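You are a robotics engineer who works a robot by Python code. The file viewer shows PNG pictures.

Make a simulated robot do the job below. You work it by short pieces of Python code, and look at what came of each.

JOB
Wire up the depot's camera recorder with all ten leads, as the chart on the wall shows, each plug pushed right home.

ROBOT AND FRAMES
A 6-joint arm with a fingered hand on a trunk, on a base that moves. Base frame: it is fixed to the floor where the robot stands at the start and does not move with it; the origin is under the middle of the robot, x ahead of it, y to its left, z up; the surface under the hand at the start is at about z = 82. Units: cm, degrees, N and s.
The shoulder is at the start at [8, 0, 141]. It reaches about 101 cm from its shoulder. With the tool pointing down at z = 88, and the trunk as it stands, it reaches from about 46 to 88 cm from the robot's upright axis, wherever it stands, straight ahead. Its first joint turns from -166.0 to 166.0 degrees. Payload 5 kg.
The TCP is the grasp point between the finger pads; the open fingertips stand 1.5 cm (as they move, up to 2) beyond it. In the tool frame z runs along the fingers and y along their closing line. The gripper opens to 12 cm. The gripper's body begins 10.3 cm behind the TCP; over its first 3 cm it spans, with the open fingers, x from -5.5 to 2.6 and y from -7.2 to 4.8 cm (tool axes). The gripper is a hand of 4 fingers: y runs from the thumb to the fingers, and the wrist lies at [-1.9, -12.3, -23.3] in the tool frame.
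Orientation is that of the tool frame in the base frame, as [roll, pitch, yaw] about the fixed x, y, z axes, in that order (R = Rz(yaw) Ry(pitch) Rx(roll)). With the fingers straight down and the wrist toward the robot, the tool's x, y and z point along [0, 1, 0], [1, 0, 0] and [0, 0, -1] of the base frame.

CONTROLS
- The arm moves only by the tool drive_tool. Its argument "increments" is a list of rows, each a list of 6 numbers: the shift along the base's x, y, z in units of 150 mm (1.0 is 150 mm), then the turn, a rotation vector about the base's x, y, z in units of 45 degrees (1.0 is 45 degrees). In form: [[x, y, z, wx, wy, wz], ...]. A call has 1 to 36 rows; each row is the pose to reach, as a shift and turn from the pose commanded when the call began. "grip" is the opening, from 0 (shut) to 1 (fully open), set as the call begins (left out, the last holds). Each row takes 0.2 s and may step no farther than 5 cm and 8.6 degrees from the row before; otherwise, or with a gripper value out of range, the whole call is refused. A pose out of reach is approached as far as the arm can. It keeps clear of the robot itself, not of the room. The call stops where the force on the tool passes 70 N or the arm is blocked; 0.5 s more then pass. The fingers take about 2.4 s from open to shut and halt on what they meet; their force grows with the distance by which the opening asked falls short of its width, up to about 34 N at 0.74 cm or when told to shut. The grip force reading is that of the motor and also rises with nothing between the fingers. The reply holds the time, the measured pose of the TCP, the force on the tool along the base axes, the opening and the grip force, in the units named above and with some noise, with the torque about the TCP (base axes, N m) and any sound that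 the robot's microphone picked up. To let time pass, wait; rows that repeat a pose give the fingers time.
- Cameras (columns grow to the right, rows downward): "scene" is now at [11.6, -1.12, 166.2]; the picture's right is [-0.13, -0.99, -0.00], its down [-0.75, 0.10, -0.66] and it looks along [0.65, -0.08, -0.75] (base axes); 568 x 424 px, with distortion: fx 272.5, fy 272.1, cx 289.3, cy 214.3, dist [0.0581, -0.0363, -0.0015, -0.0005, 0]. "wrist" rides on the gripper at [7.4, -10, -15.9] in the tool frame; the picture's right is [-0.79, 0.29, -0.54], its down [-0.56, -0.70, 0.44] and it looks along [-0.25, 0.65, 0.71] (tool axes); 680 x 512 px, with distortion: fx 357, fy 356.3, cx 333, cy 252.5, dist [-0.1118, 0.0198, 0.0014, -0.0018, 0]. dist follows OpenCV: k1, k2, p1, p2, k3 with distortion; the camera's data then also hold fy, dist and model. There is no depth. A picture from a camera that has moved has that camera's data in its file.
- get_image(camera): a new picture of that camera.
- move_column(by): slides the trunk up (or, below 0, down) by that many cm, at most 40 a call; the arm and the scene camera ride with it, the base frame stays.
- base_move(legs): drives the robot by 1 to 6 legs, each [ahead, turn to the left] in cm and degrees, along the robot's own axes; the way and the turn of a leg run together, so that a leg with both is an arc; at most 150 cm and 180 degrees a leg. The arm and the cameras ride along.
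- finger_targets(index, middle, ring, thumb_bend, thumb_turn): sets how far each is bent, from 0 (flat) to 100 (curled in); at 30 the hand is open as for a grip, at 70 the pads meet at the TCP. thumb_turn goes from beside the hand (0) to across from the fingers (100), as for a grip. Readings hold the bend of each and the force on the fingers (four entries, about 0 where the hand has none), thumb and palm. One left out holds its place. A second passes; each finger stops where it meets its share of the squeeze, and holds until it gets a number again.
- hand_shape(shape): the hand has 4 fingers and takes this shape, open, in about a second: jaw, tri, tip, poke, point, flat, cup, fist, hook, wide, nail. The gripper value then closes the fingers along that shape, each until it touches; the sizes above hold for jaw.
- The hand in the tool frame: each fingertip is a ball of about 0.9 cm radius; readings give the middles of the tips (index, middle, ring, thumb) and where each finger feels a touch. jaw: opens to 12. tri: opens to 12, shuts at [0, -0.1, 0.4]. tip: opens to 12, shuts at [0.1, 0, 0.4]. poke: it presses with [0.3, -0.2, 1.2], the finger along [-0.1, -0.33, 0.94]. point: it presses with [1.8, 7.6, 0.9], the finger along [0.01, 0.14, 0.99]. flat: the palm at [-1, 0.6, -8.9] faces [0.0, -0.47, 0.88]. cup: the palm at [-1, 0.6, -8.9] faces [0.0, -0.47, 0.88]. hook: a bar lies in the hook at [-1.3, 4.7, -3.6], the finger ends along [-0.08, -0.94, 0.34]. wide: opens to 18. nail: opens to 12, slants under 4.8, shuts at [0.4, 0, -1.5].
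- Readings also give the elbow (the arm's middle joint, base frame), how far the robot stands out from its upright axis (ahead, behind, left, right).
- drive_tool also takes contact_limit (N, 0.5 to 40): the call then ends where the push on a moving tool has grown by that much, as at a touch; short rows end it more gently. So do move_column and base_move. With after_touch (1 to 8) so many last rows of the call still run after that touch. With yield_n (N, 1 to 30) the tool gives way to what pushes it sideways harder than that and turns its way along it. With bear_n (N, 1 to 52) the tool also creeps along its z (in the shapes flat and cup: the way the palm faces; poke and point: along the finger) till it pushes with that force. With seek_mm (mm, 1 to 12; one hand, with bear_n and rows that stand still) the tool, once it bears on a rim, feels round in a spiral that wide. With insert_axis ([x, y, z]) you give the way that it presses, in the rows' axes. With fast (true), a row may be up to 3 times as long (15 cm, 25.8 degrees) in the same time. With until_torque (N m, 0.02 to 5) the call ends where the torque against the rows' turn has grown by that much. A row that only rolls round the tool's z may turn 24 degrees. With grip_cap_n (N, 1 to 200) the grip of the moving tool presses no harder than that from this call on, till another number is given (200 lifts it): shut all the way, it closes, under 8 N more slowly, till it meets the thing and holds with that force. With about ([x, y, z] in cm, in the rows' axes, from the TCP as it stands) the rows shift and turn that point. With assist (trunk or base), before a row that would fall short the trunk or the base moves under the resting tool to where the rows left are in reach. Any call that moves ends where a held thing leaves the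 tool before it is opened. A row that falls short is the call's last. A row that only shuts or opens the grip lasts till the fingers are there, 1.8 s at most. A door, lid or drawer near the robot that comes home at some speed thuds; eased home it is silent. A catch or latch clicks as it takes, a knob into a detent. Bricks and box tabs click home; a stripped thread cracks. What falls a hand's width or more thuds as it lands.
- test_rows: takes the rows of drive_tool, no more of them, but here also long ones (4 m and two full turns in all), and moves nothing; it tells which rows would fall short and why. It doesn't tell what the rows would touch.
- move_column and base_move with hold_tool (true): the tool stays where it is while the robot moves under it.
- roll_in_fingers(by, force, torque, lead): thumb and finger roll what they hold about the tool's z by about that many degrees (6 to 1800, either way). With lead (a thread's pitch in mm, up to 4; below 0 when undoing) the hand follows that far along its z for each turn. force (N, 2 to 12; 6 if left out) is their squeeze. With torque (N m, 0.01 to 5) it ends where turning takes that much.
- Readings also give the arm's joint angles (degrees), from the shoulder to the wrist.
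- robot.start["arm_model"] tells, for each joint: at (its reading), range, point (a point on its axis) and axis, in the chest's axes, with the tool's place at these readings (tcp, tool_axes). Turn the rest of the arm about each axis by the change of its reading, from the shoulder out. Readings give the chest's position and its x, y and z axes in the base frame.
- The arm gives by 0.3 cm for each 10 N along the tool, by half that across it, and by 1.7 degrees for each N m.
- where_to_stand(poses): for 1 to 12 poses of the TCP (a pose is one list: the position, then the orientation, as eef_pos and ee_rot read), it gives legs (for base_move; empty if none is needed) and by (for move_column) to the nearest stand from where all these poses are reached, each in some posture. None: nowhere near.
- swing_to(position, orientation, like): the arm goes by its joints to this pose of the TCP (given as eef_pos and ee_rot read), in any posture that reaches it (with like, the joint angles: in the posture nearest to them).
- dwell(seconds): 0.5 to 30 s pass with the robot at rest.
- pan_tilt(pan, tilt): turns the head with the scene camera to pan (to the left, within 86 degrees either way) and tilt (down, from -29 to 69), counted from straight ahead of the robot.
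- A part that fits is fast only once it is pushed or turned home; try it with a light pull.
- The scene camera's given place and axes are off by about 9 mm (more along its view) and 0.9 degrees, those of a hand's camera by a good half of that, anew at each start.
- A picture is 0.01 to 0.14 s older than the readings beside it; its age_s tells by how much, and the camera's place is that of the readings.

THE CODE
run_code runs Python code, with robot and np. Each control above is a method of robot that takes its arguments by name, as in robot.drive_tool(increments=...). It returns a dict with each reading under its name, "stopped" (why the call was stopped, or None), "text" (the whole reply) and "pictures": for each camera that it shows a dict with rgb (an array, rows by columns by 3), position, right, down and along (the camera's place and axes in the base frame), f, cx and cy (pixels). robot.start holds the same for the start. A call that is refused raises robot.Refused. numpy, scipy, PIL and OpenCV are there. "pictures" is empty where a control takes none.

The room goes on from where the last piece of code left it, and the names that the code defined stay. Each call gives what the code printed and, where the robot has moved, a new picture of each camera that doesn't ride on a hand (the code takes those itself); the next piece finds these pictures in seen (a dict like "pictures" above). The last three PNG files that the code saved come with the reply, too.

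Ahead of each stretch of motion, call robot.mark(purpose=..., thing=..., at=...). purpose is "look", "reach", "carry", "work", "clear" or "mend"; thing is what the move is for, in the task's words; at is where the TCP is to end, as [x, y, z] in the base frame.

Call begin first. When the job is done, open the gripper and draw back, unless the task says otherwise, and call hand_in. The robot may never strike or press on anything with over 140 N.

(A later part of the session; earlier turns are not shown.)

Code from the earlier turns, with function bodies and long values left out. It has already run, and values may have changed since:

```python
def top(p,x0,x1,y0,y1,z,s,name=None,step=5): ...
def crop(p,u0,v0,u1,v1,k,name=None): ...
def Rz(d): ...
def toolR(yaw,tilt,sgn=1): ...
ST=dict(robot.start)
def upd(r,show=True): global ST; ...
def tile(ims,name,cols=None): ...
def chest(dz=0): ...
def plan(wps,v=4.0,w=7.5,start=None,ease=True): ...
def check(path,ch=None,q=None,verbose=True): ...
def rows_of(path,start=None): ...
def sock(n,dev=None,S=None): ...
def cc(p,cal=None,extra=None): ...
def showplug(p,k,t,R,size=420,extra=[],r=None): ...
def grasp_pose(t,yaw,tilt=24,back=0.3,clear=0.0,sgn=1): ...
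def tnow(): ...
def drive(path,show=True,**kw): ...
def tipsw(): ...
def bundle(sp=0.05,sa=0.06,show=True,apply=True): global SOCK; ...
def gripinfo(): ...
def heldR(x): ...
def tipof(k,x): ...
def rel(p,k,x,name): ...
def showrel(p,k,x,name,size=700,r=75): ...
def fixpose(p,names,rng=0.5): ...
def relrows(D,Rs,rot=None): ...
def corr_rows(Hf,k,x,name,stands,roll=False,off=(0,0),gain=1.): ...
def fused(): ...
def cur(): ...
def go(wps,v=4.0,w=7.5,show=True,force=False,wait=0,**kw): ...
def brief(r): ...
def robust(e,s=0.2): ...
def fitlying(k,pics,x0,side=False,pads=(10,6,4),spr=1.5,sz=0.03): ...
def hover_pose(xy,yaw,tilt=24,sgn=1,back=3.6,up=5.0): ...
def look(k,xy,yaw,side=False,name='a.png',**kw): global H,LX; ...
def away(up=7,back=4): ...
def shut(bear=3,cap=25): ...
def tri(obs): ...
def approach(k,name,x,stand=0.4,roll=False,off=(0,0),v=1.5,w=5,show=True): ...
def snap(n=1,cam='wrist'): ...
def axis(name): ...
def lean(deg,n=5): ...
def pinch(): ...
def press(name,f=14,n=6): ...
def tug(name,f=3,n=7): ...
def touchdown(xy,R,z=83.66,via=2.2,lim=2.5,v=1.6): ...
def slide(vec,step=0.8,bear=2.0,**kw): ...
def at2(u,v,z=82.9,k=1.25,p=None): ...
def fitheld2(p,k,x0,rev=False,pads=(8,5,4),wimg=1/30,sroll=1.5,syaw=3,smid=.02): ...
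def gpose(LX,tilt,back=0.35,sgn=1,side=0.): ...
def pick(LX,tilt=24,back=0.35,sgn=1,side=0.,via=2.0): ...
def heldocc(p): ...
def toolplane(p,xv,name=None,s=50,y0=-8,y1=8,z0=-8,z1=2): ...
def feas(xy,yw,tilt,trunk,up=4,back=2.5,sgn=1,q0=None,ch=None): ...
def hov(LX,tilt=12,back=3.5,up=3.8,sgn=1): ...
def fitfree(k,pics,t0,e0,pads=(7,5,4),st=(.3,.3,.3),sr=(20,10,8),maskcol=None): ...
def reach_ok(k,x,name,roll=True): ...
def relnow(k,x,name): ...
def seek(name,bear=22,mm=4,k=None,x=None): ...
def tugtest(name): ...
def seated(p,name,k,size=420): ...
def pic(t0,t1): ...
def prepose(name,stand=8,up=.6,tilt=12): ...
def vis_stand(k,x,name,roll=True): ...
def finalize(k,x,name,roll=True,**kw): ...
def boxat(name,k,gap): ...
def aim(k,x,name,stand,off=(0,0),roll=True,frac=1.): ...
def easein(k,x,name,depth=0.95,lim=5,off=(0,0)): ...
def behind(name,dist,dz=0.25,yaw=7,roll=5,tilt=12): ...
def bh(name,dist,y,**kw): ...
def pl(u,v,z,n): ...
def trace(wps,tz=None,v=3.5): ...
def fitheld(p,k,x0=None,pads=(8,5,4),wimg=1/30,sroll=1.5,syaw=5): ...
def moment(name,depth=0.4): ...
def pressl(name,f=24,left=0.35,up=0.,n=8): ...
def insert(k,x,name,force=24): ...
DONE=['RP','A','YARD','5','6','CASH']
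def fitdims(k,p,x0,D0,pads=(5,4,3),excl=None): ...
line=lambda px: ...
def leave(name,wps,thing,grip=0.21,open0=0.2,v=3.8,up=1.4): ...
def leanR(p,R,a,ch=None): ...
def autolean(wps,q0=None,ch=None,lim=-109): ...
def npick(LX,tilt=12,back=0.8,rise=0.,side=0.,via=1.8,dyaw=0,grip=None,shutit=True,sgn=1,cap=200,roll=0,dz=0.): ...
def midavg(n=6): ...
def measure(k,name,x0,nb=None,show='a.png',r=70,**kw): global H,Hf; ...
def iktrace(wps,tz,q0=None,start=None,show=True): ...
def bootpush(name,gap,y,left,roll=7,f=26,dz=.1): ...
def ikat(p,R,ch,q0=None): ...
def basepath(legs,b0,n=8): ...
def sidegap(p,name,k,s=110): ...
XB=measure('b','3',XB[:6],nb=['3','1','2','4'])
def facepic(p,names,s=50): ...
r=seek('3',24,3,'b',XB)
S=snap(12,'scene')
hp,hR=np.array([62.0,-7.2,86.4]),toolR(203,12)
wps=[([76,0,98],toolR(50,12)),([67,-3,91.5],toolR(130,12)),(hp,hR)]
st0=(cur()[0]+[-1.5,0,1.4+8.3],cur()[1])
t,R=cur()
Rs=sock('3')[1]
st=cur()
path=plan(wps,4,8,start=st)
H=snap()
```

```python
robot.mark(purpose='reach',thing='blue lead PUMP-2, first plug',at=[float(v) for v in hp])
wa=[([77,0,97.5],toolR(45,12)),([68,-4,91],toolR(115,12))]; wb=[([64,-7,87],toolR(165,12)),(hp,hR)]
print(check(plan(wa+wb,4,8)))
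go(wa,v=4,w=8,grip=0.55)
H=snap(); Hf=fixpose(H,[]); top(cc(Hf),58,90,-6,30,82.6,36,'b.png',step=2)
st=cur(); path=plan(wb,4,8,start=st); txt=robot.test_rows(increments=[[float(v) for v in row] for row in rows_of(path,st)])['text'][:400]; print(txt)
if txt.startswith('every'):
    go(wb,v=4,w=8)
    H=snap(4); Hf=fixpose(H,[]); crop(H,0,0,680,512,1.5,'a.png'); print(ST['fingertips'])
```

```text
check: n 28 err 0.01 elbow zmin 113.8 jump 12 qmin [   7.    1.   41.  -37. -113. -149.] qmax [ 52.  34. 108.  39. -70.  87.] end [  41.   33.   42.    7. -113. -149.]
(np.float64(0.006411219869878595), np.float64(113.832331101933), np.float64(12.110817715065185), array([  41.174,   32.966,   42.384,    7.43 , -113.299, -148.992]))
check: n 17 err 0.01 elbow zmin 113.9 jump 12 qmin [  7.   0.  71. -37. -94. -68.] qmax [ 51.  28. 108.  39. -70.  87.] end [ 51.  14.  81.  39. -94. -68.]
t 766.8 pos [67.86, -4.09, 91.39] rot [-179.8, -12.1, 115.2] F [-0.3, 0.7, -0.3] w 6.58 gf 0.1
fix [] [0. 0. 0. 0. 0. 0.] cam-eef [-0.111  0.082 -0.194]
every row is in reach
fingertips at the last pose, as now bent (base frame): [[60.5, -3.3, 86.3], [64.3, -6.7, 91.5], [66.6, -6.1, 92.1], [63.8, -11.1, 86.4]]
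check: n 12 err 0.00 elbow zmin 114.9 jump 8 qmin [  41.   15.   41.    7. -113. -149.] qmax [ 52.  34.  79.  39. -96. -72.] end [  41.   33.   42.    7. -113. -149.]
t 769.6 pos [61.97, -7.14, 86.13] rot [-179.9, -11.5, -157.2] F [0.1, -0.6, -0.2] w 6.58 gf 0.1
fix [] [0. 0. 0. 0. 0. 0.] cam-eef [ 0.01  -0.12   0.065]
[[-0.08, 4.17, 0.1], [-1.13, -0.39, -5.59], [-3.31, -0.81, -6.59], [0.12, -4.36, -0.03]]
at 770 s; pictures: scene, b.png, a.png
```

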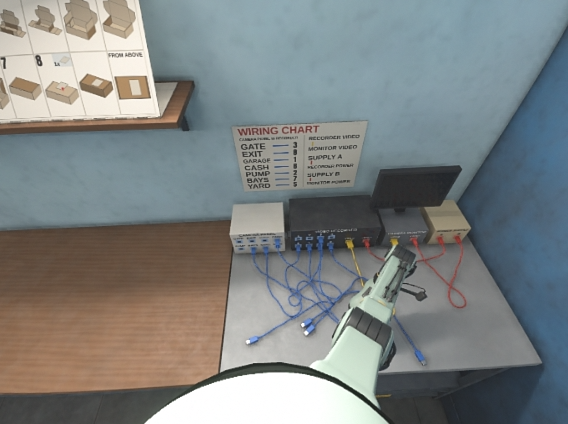

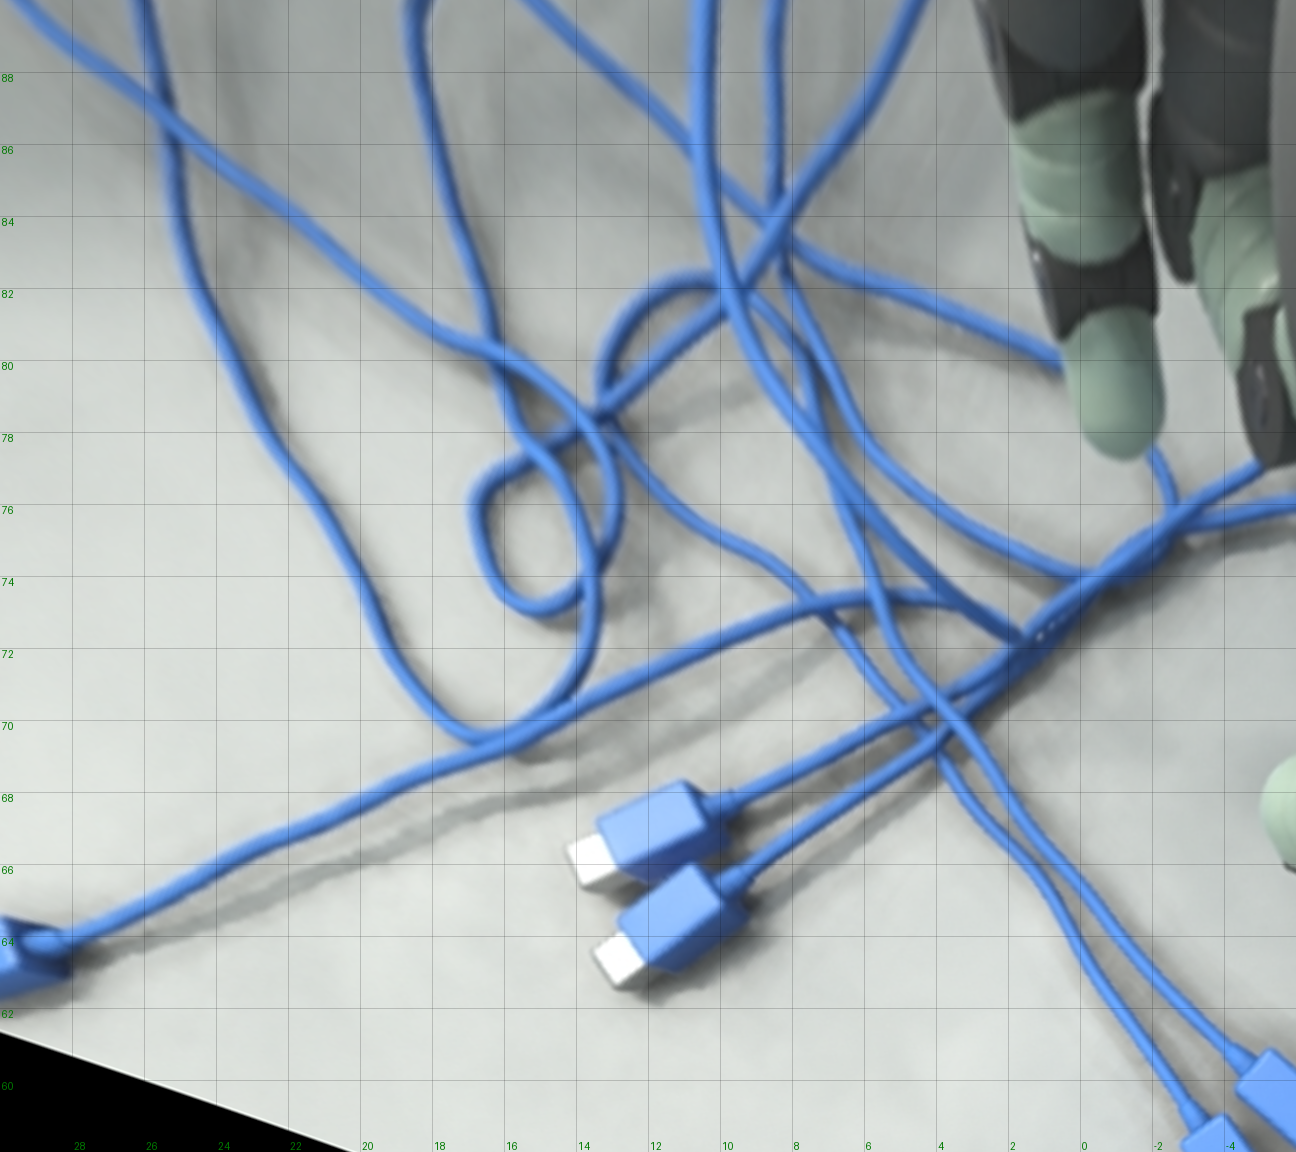

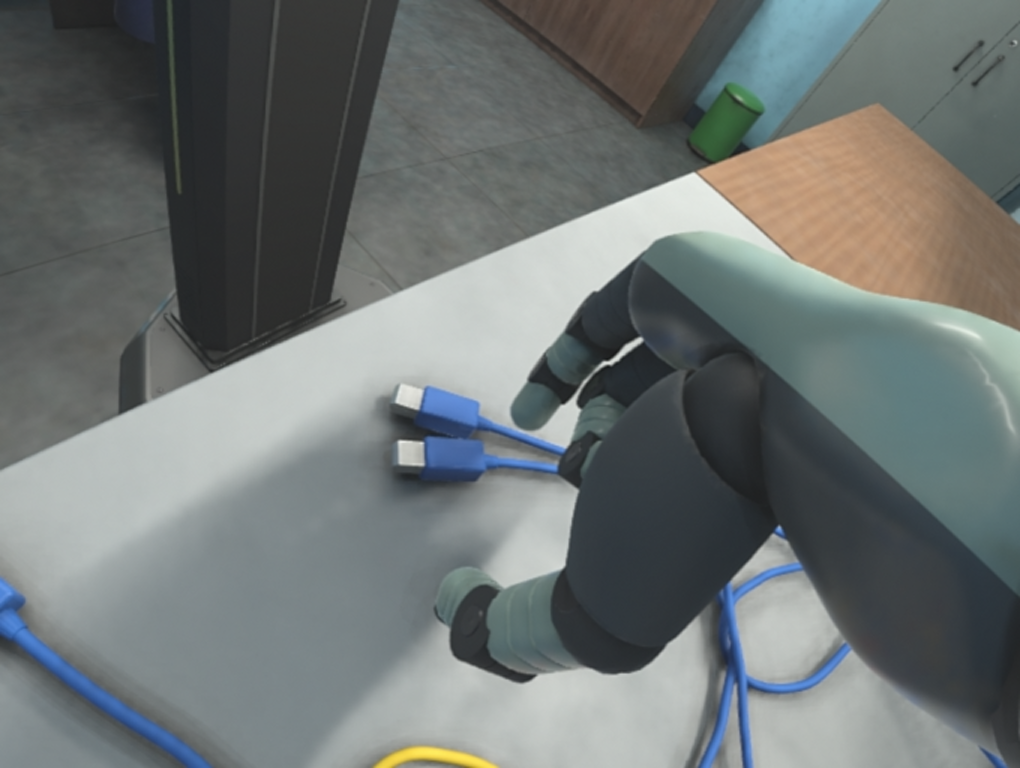

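```python
La,pa,c1=fitlying('b',[Hf],[59.2,-5.7,228],pads=(6,4,3)); Lb,pb,c2=fitlying('b',[Hf],[57.4,-4.0,214],pads=(6,4,3)); print(La,c1,Lb,c2)
tile([showplug(Hf,'b',*pa,500),showplug(Hf,'b',*pb,500),top(cc(Hf),52,64,-11,1,83.1,42,None,step=1)],'a.png')
def corners(L):
    R=Rz(L[2])[:2,:2]; return (np.array([[-1.32,.77],[1.32,.77],[2.53,.58],[2.53,-.58],[1.32,-.77],[-1.32,-.77]])@R.T+L[:2]).round(2)
print(corners(La),corners(Lb))
```

```text
[ 59.326  -5.835 228.568  -0.     -0.016  -0.667] 2.4074039053448244 [ 57.494  -4.231 215.268  -0.002   0.077   1.784] 2.913311837643158
[[60.78 -5.36]
 [59.03 -7.33]
 [58.09 -8.12]
 [57.22 -7.35]
 [57.88 -6.32]
 [59.62 -4.34]] [[59.02 -4.1 ]
 [56.86 -5.62]
 [55.76 -6.17]
 [55.09 -5.22]
 [55.97 -4.36]
 [58.13 -2.84]]
at 770 s; pictures: a.png
```

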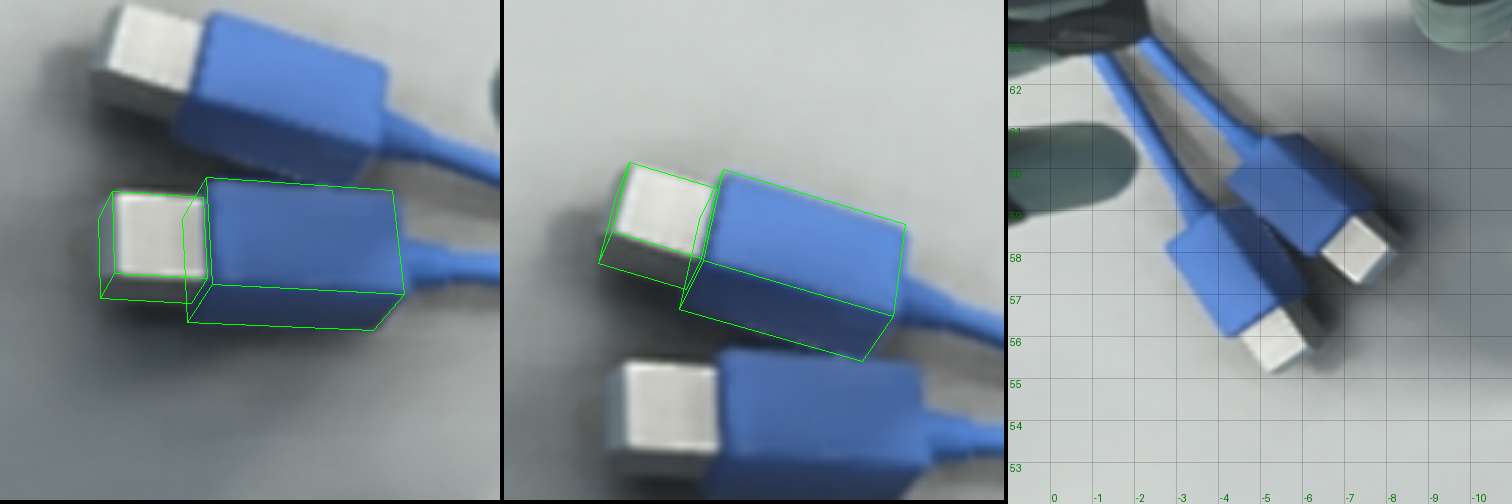

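```python
Rr=toolR(205,12); ix=np.array([0.0,4.85,.42]); P=lambda x,y,z:(np.array([x,y,z])-Rr@ix,Rr)
iktrace([P(56.55,-6.7,85.2),P(56.55,-6.7,83.2),P(55.7,-2.2,83.2)],chest()[2])
robot.mark(purpose='work',thing='nudge the second plug of the blue lead aside to make room for the grip',at=[float(v) for v in P(55.7,-2.2,83.2)[0]])
go([P(56.55,-6.7,85.0)],v=2,grip=0.67,show=False); ix=np.array(ST['fingertips'][0]); print(ST['fingertips'],cur()[0]+cur()[1]@ix)
go([P(56.55,-6.7,83.5),P(56.45,-6.2,83.2),P(56.4,-4.6,83.2),P(55.7,-2.2,83.2)],v=.9,contact_limit=3.5,show=False); brief(ST)
H=snap(); Hf=fixpose(H,[]); crop(H,0,0,680,512,1.5,'a.png'); top(cc(Hf),48,66,-14,6,83.1,42,'b.png',step=2)
```

```text
153.17 [ 58.7 -11.1  85.6] [  46.   34.   38.    3. -111. -156.] 0.00 elbow [ 48.   3. 122.]
153.17 [ 58.7 -11.1  83.6] [  46.   38.   28.    3. -104. -156.] 0.00 elbow [ 49.   2. 123.]
153.17 [57.8 -6.6 83.6] [  43.   27.   48.    5. -113. -153.] 0.00 elbow [ 46.   7. 119.]
[[-0.04, 4.96, 0.45], [-1.13, -0.39, -5.59], [-3.31, -0.81, -6.59], [-0.05, -5.03, 0.35]] [56.621 -6.492 85.021]
t 773.7 pos [57.96, -6.83, 83.55] rot [-179.9, -12.2, -154.6] F [-0.5, 0.6, -0.2] w 8.05 gf 0.0 | touch [[-0.54, 5.65, 0.31], None, None, None]
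fix [] [0. 0. 0. 0. 0. 0.] cam-eef [-0.254  0.031  0.147]
at 774 s; pictures: scene, a.png, b.png
```

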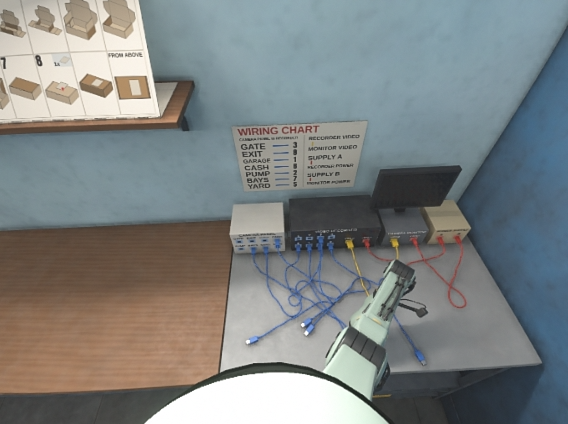

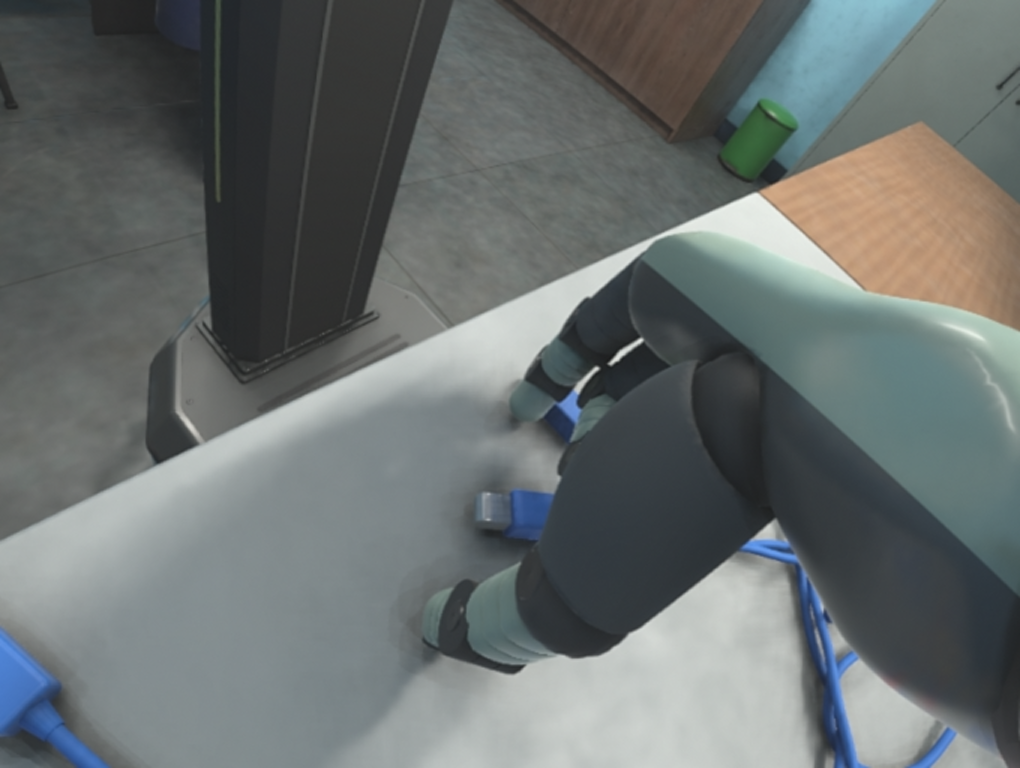

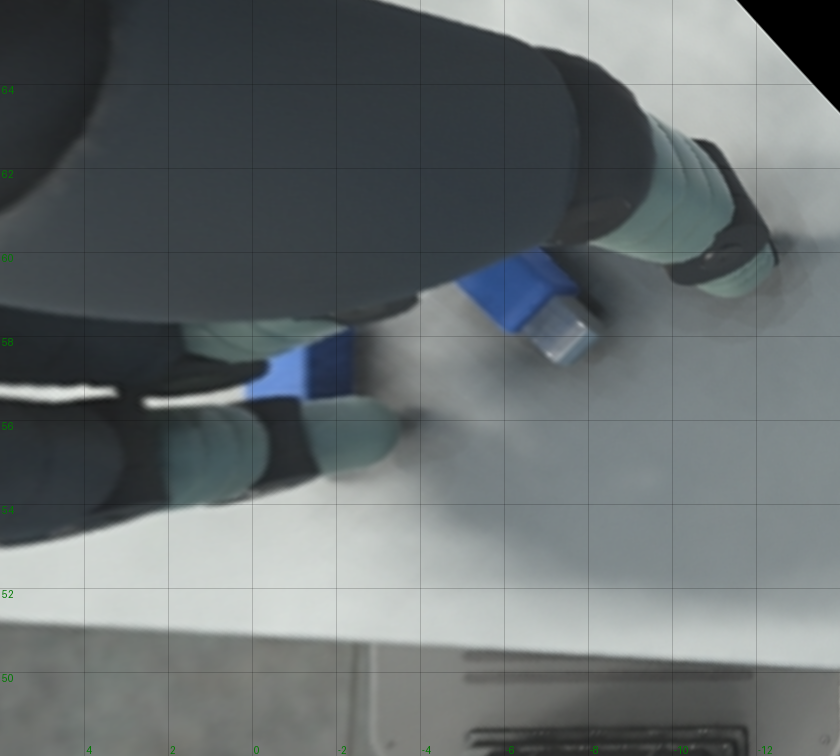

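```python
LX,_,c1=fitlying('b',[Hf],La[:3],pads=(5,4,3)); print(LX,c1)
LX[:3]=(LX[:3]*.4+La[:3]*.6)
gp,gR=gpose(np.r_[LX[:2],LX[2]-4],12,.55)
robot.mark(purpose='reach',thing='blue lead PUMP-2, first plug',at=[float(v) for v in gp])
go([(gp+[0,0,2.2],gR)],v=.6,w=3,grip=0.21); 
H=snap(); Hf=fixpose(H,[]); L2,p2,c1=fitlying('b',[Hf],LX[:3],pads=(5,4,3)); print(L2,c1); tile([crop(H,0,0,680,512,1.25),showplug(Hf,'b',*p2,640)],'a.png')
```

```text
[ 59.219  -6.112 229.17   -0.011  -3.277   0.271] 5.414180998787955
check: n 8 err 0.01 elbow zmin 118.5 jump 2 qmin [  36.   27.   47.   -4. -114. -166.] qmax [  42.   27.   49.    4. -113. -154.] end [  36.   27.   49.   -4. -114. -166.]
t 775.7 pos [59.81, -5.25, 83.81] rot [179.8, -12.1, -135.0] F [-0.5, -0.3, -0.2] w 2.54 gf 0.0
fix [] [0. 0. 0. 0. 0. 0.] cam-eef [-0.093 -0.262 -0.061]
[ 59.486  -5.694 225.42   -0.      0.075  -0.258] 2.2423873170809454
at 776 s; pictures: scene, a.png
```

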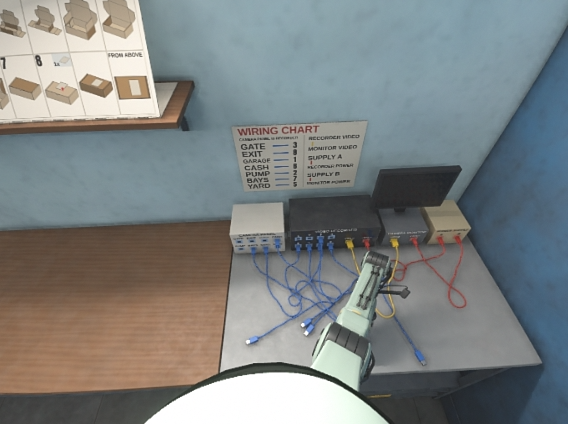

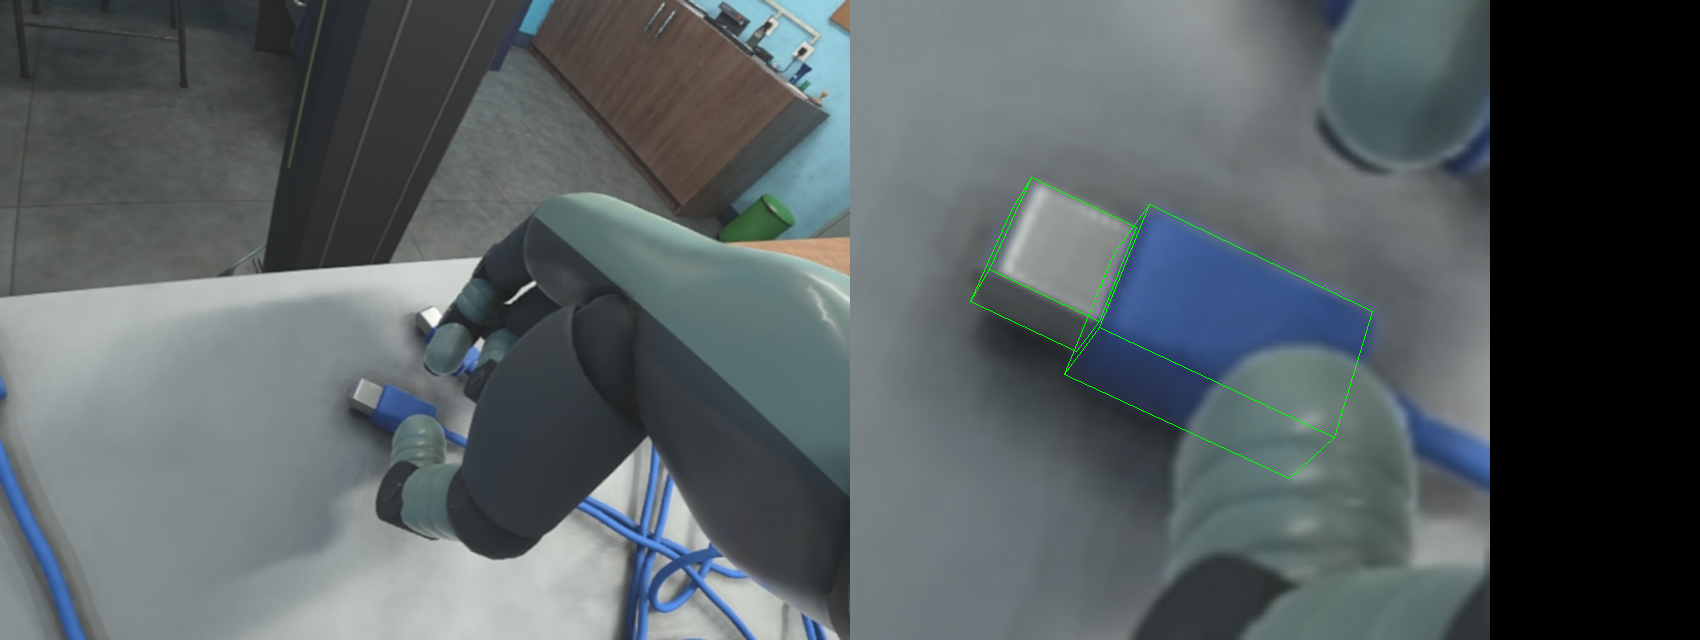

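```python
LX=L2; ok=npick(LX,12,back=0.6,via=1.2,grip=0.19)
H=snap(); H['mid']=midavg(); XB,_,cst=fitheld(H,'b',[1.0,-.1,-.95,-12,2,0]); print(XB,cst); crop(H,0,0,680,512,1.5,'a.png')
```

```text
t 777.3 pos [60.05, -5.26, 82.05] rot [179.8, -12.1, -135.0] F [0.1, -0.9, 0.1] w 2.24 gf 0.1 | STOP stopped in row 3: the force on the tool changed by as much as was asked; the commanded pos
off [-0.005 -0.032  0.708]
NOT shutting
[  0.762  -0.052  -0.498 -14.551  -0.532   0.273   2.644   1.516   1.234   1.207   1.172   0.797] 2.529475936115428
at 777 s; pictures: scene, a.png
```

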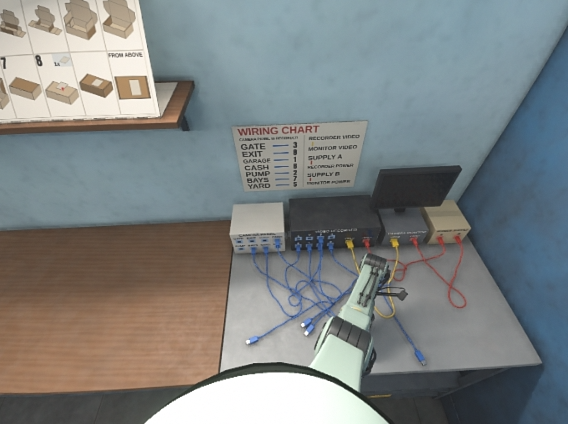

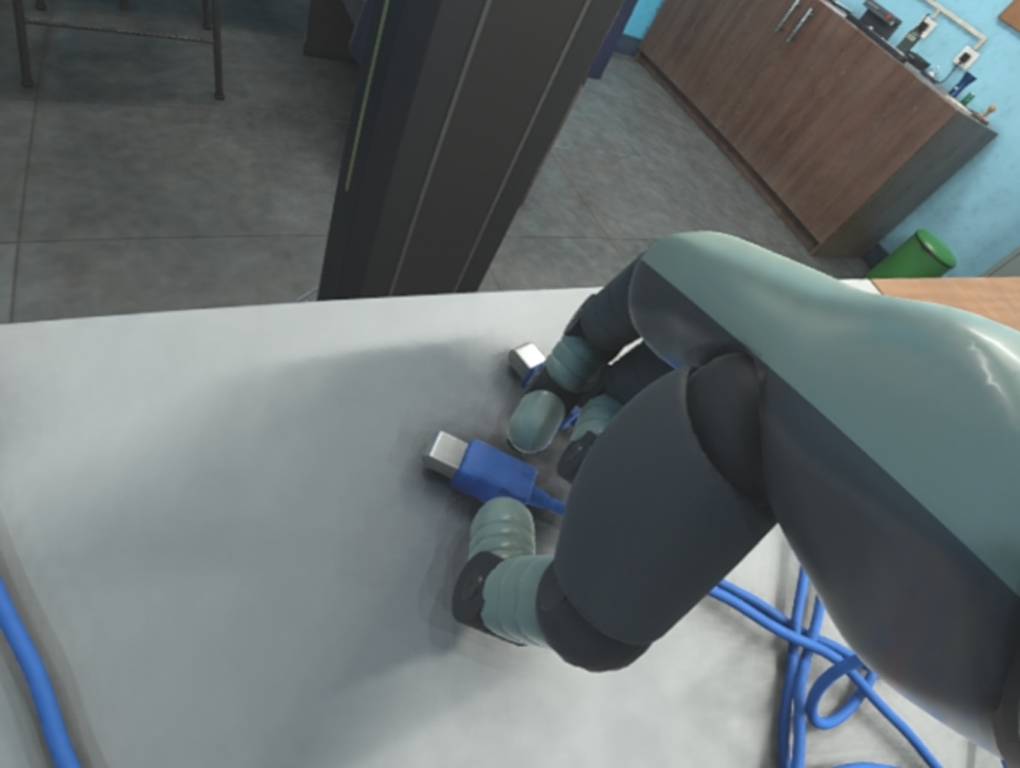

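```python
t,R=cur(); d=Rz(225)[:,0]; tgt=np.r_[t[:2]-.12*d[:2],81.36]
path=[(np.r_[tgt[:2],z],R) for z in (81.85,81.68,81.55,81.43,81.31,81.19,81.07,80.95)]
upd(robot.drive_tool(increments=[[float(v) for v in row] for row in rows_of(path,(t,R))],contact_limit=3)); print(cur()[0],ST['finger forces'])
if cur()[0][2]<81.68:
    upd(robot.drive_tool(increments=[[0]*6]*4,grip=0,grip_cap_n=200,bear_n=2.5,insert_axis=[0,0,-1]))
    H=snap(); H['mid']=midavg(); XB,_,cst=fitheld(H,'b',[1.0,-.1,-.95,-12,2,0]); print(XB,cst)
else: H=snap()
crop(H,150,150,550,450,2.5,'a.png')
```

```text
t 779.5 pos [60.15, -5.27, 81.31] rot [179.8, -12.0, -135.0] F [-0.2, 0.6, 1.2] w 2.36 gf 0.0 | touch [None, None, None, [-0.27, -1.37, -0.7]] | STOP stopped in row 8: the force on the tool changed by as much as was asked; the commanded pos
[60.014 -5.286 81.293] [0.0, 0.1, 0.1, 0.0, 1.7, 0.0]
t 782.0 pos [60.15, -5.23, 81.27] rot [179.8, -12.1, -135.1] F [0.0, 0.8, 3.7] w 0.97 gf 31.2 | mean force [0.03, -0.18, 3.16] | touch [[0.21, 0.64, -1.09], None, None, [0.25, -0.91, -1.24]]
moving? same 1
[  0.933  -0.101  -1.272 -18.096  -2.271   1.451   2.641   1.525   1.239   1.212   1.162   0.802] 2.0042834165959196
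at 782 s; pictures: scene, a.png
```

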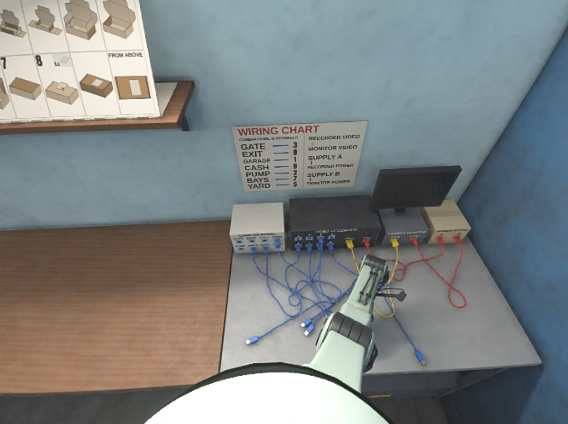

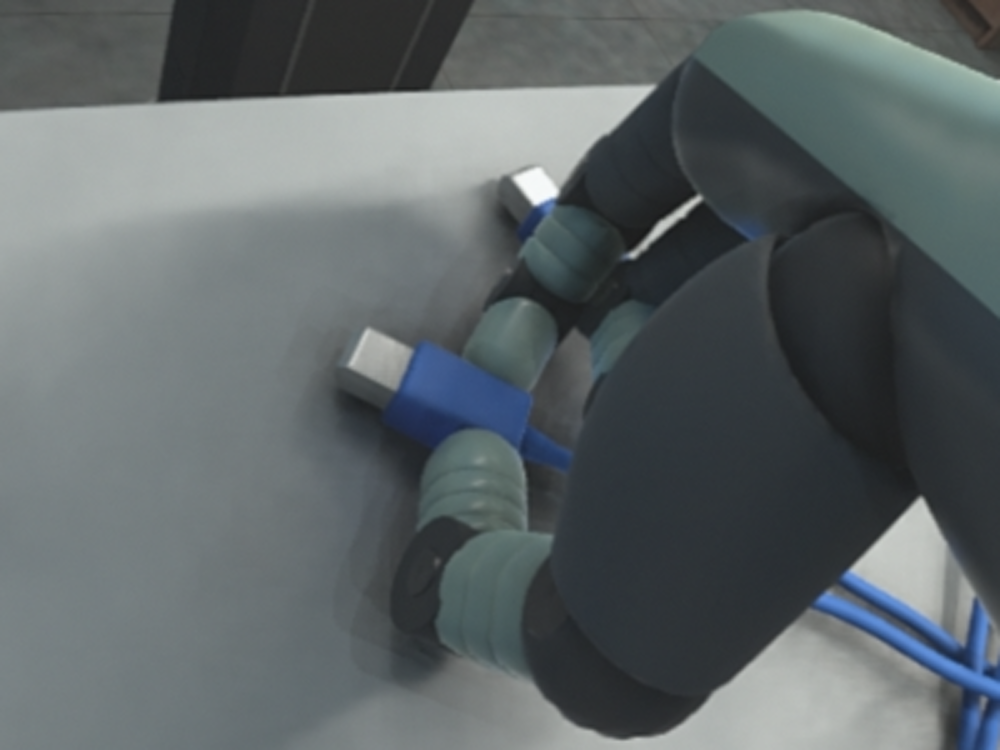

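```python
t,R=cur(); pp,pR=prepose('2',7.5,tilt=17)
w1=[(t+[0,-.3,1.6],toolR(223,12)),([61.5,-9.5,86.3],toolR(190,12)),([63,-12,93],toolR(135,12)),([63.5,-10,102],toolR(85,14))]
w2=[([68,-2,105],toolR(40,18)),([76,5,102],toolR(10,18)),(pp+[-4,0,3],pR),(pp,pR)]
iktrace(w1+w2+[aim('b',XB,'2',-2)],chest()[2])
def trows(wps,v=3.6,w=8):
    st=cur(); path=plan(wps,v,w,start=st); txt=robot.test_rows(increments=[[float(v_) for v_ in row] for row in rows_of(path,st)])['text']; ok=txt.startswith('every'); print(len(path),txt[:22] if ok else txt[:300]); return ok
robot.mark(purpose='carry',thing='blue lead PUMP-2, first plug, out of the tangle to socket 2',at=[float(v) for v in pp])
if trows(w1,3.2): 
    go(w1,v=3.2,w=8)
    H=snap(); Hf=fixpose(H,[]); crop(H,0,0,680,512,1.5,'a.png')
```

```text
153.22 [60.  -5.5 82.9] [  36.   28.   45.   -3. -111. -165.] 0.00 elbow [ 48.   8. 119.]
153.22 [61.5 -9.5 86.3] [  46.   36.   36.   12. -109. -142.] 0.00 elbow [ 48.   2. 123.]
153.22 [ 63. -12.  93.] [  58.   26.   66.   35. -108.  -92.] 0.00 elbow [ 41.   3. 118.]
153.22 [ 63.5 -10.  102. ] [ 62.  10. 104.  38. -99. -40.] 0.00 elbow [ 35.  12. 114.]
153.22 [ 68.  -2. 105.] [ 41.  -6. 127.   8. -81.  18.] 0.00 elbow [ 29.  22. 112.]
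153.22 [ 76.   5. 102.] [ 10.  -1. 116. -29. -86.  71.] 0.00 elbow [ 33.  21. 112.]
153.22 [85.1  7.  92.5] [  3.  14.  82. -38. -82.  98.] 0.00 elbow [ 43.  21. 115.]
153.22 [89.1  7.  89.5] [  2.  20.  67. -39. -76. 103.] 0.01 elbow [ 47.  21. 116.]
153.22 [95.5  6.4 89. ] [  3.  31.  48. -42. -67. 108.] 0.01 elbow [ 54.  21. 120.]
19 every row is in reach

check: n 19 err 0.00 elbow zmin 116.7 jump 8 qmin [  36.   10.   36.   -3. -112. -165.] qmax [ 62.  36. 104.  40. -99. -40.] end [ 62.  10. 104.  38. -99. -40.]
t 786.3 pos [63.61, -9.87, 102.01] rot [-179.7, -14.2, 85.4] F [-0.7, 0.4, -0.7] w 0.89 gf 17.0 | touch [[0.36, 0.68, -1.25], None, None, [0.47, -0.89, -1.45]]
fix [] [0. 0. 0. 0. 0. 0.] cam-eef [-0.007  0.021 -0.054]
at 786 s; pictures: scene, a.png
```

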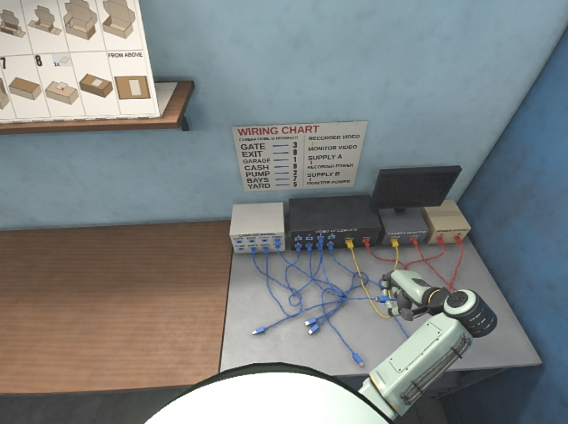

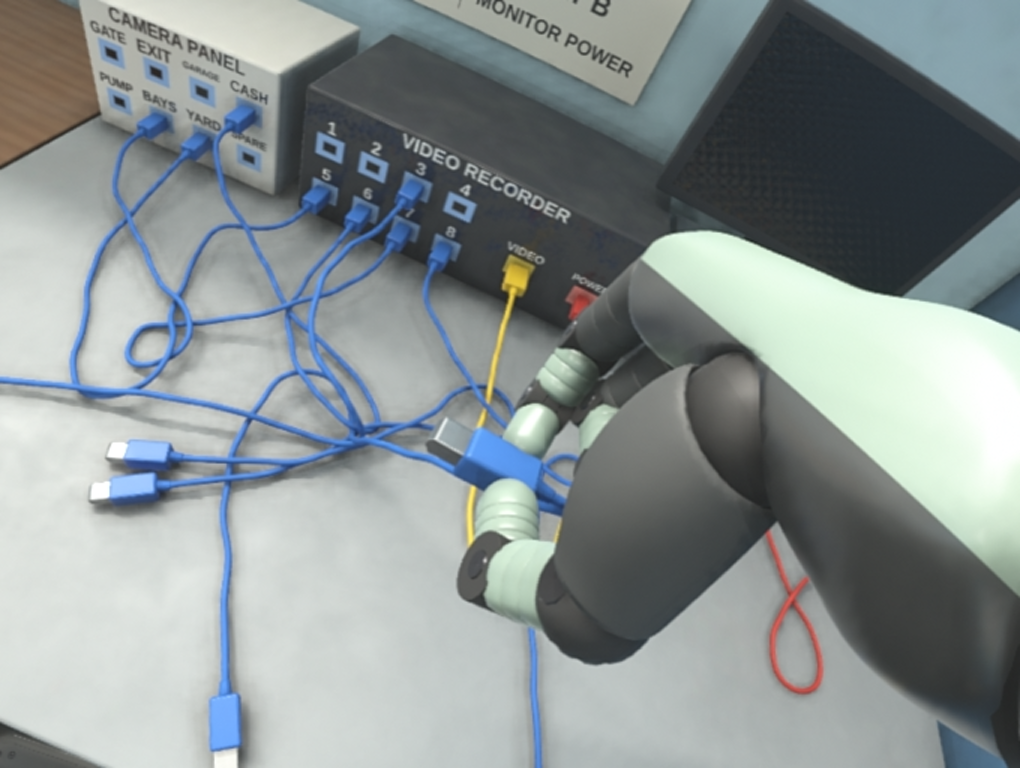

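```python
H=snap(6); Hf=fixpose(H,[]); crop(H,150,190,320,330,8,'a.png'); S=snap(10,'scene'); top(cc(S),46,98,-30,40,82.4,20,'b.png')
```

```text
fix [] [0. 0. 0. 0. 0. 0.] cam-eef [-0.007  0.021 -0.054]
at 786 s; pictures: a.png, b.png
```

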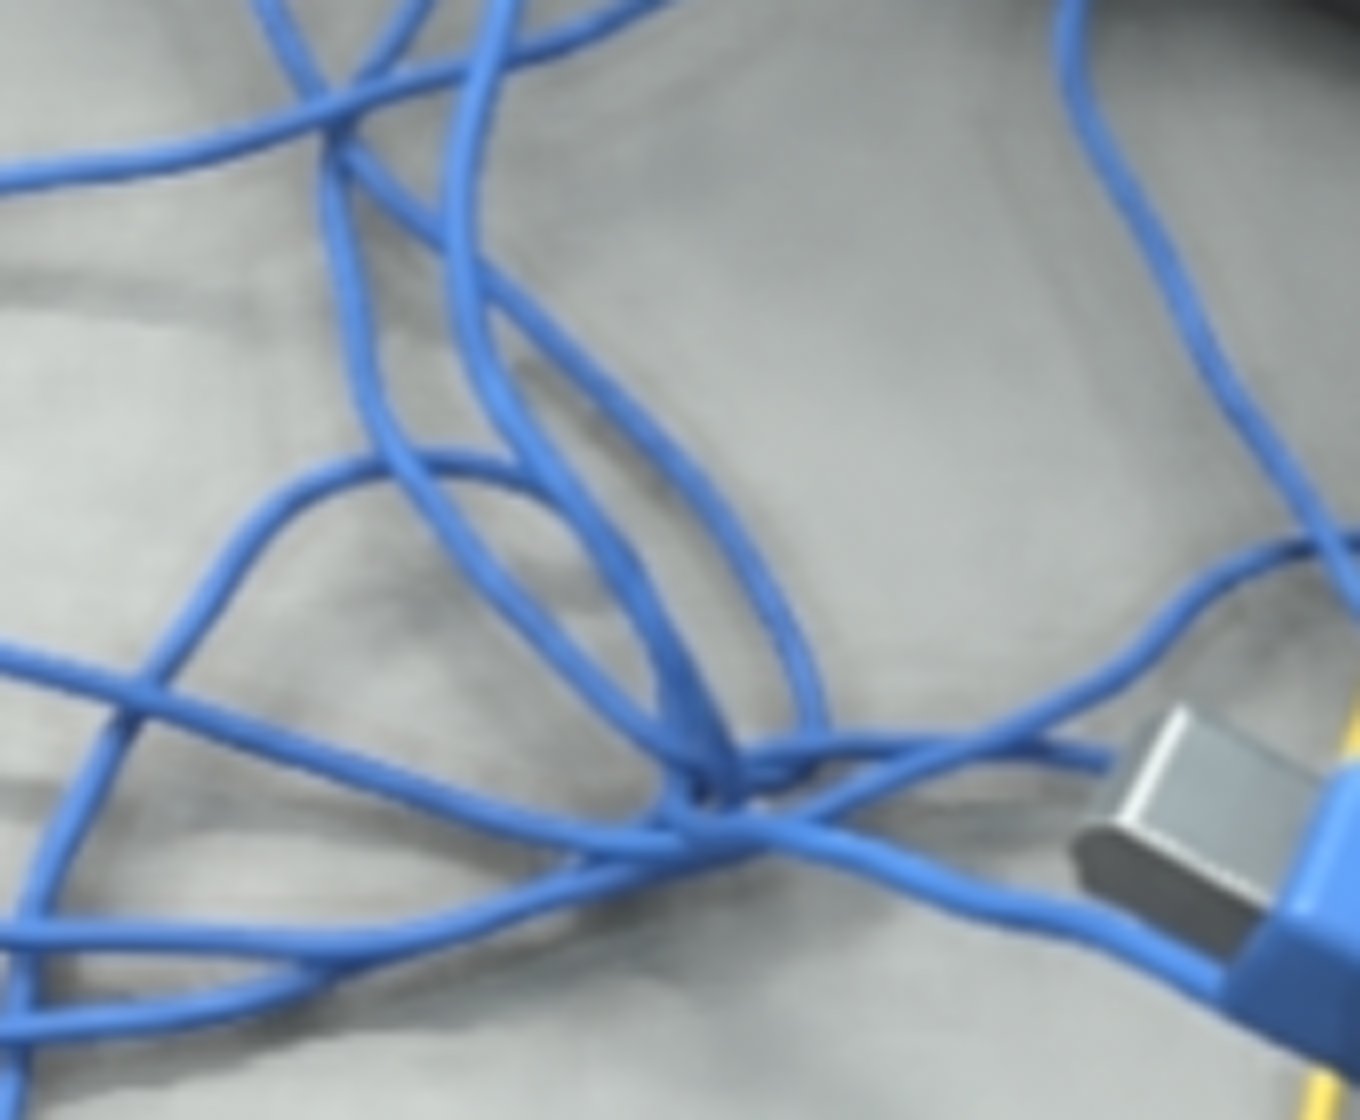

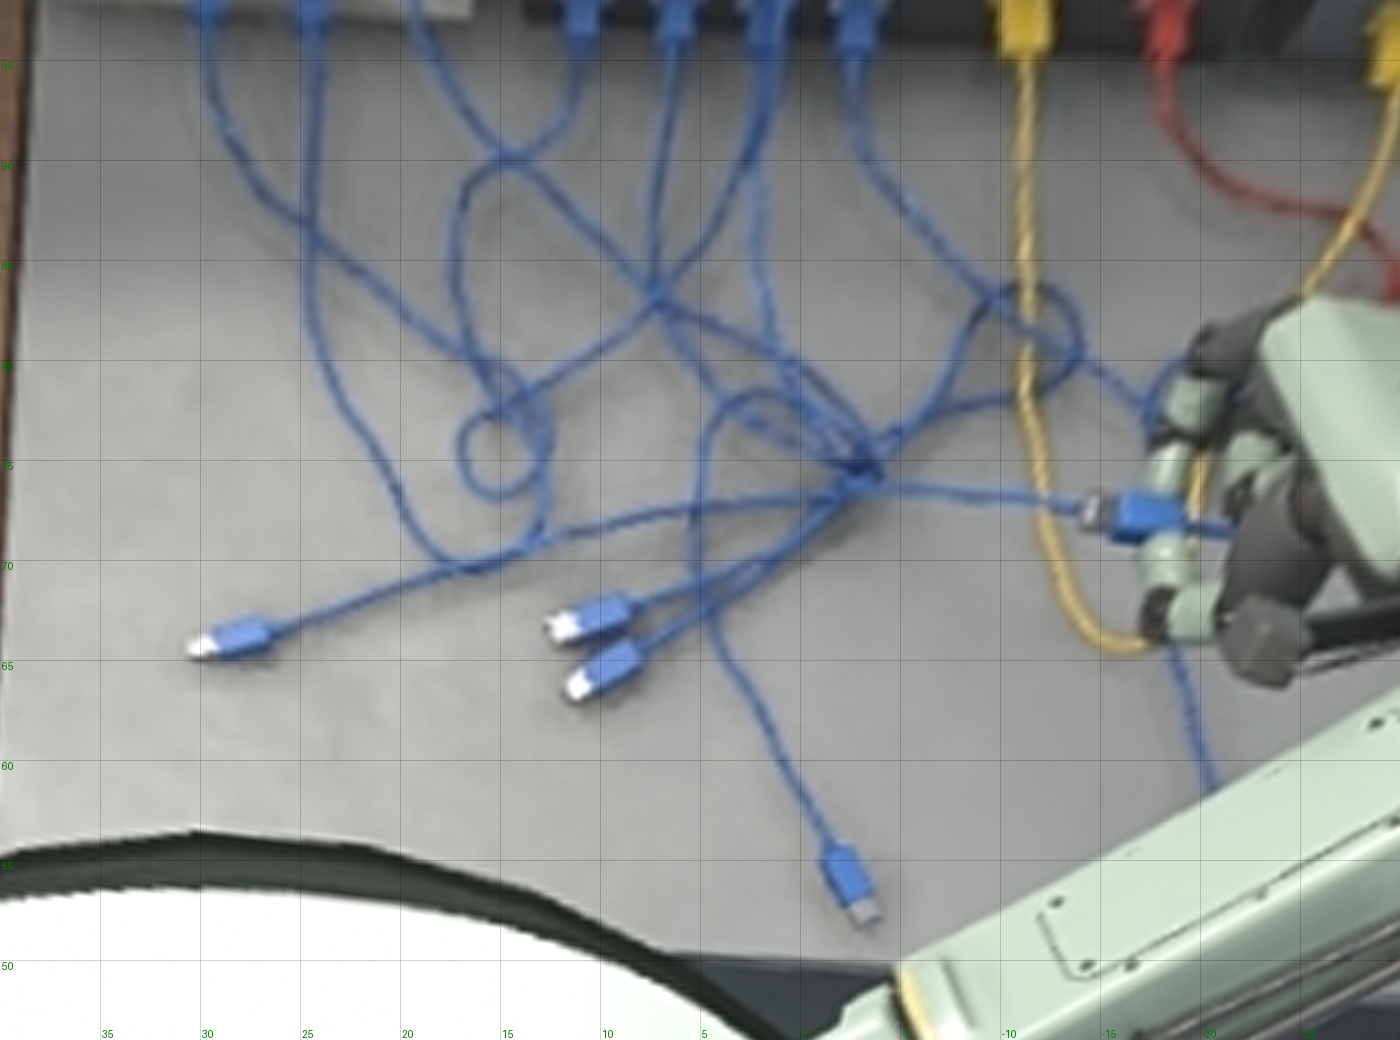

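```python
pp,pR=prepose('GARAGE',7.5,tilt=15)
w2=[([66,0,104],toolR(50,18)),([69,14,106],toolR(30,22)),([72,26,105],toolR(15,22))]
w3=[([81,27,101],toolR(3,18)),(pp+[-1,0,7.3],pR)]
iktrace(w2+w3,chest()[2]); iktrace([(pp,pR),aim('b',XB,'GARAGE',-2)],146.2)
robot.mark(purpose='carry',thing='blue lead GARAGE-1, first plug, to GARAGE',at=[float(v) for v in pp])
if trows(w2,3.2): 
    go(w2,v=3.2,w=8)
    H=snap(); Hf=fixpose(H,[]); crop(H,0,0,680,512,1.5,'a.png'); S=snap(10,'scene'); top(cc(S),46,98,-30,40,82.4,20,'b.png')
```

```text
153.2 [ 66.   0. 104.] [ 44.  -8. 127.  17. -82.   6.] 0.00 elbow [ 28.  23. 112.]
153.2 [ 69.  14. 106.] [  5. -15. 136. -19. -83.  59.] 0.00 elbow [ 23.  22. 113.]
153.2 [ 72.  26. 105.] [ -25.   -4.  124.  -41. -102.   92.] 0.00 elbow [ 30.  22. 112.]
153.2 [ 81.  27. 101.] [ -22.   12.   99.  -42. -104.  103.] 0.00 elbow [ 41.  26. 114.]
153.2 [89.1 24.7 96.8] [-16.  25.  73. -40. -97. 110.] 0.00 elbow [ 49.  27. 118.]
146.2 [90.1 24.7 89.5] [-16.  26.  70. -40. -96. 111.] 0.00 elbow [ 50.  28. 111.]
146.2 [96.5 24.2 89. ] [-15.  35.  54. -42. -85. 115.] 0.00 elbow [ 55.  28. 115.]
14 every row is in reach

check: n 14 err 0.01 elbow zmin 999.0 jump 12 qmin [ -25.  -15.  107.  -41. -102.  -36.] qmax [ 60.   8. 136.  37. -79.  92.] end [ -25.   -4.  124.  -41. -102.   92.]
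t 789.6 pos [72.03, 25.87, 105.0] rot [179.7, -21.8, 15.1] F [-0.4, -0.1, -0.7] w 0.93 gf 15.2 | touch [[0.23, 0.76, -1.33], None, None, [0.46, -0.89, -1.45]]
moving? same 0
fix [] [0. 0. 0. 0. 0. 0.] cam-eef [-0.034 -0.009 -0.025]
at 790 s; pictures: scene, a.png, b.png
```

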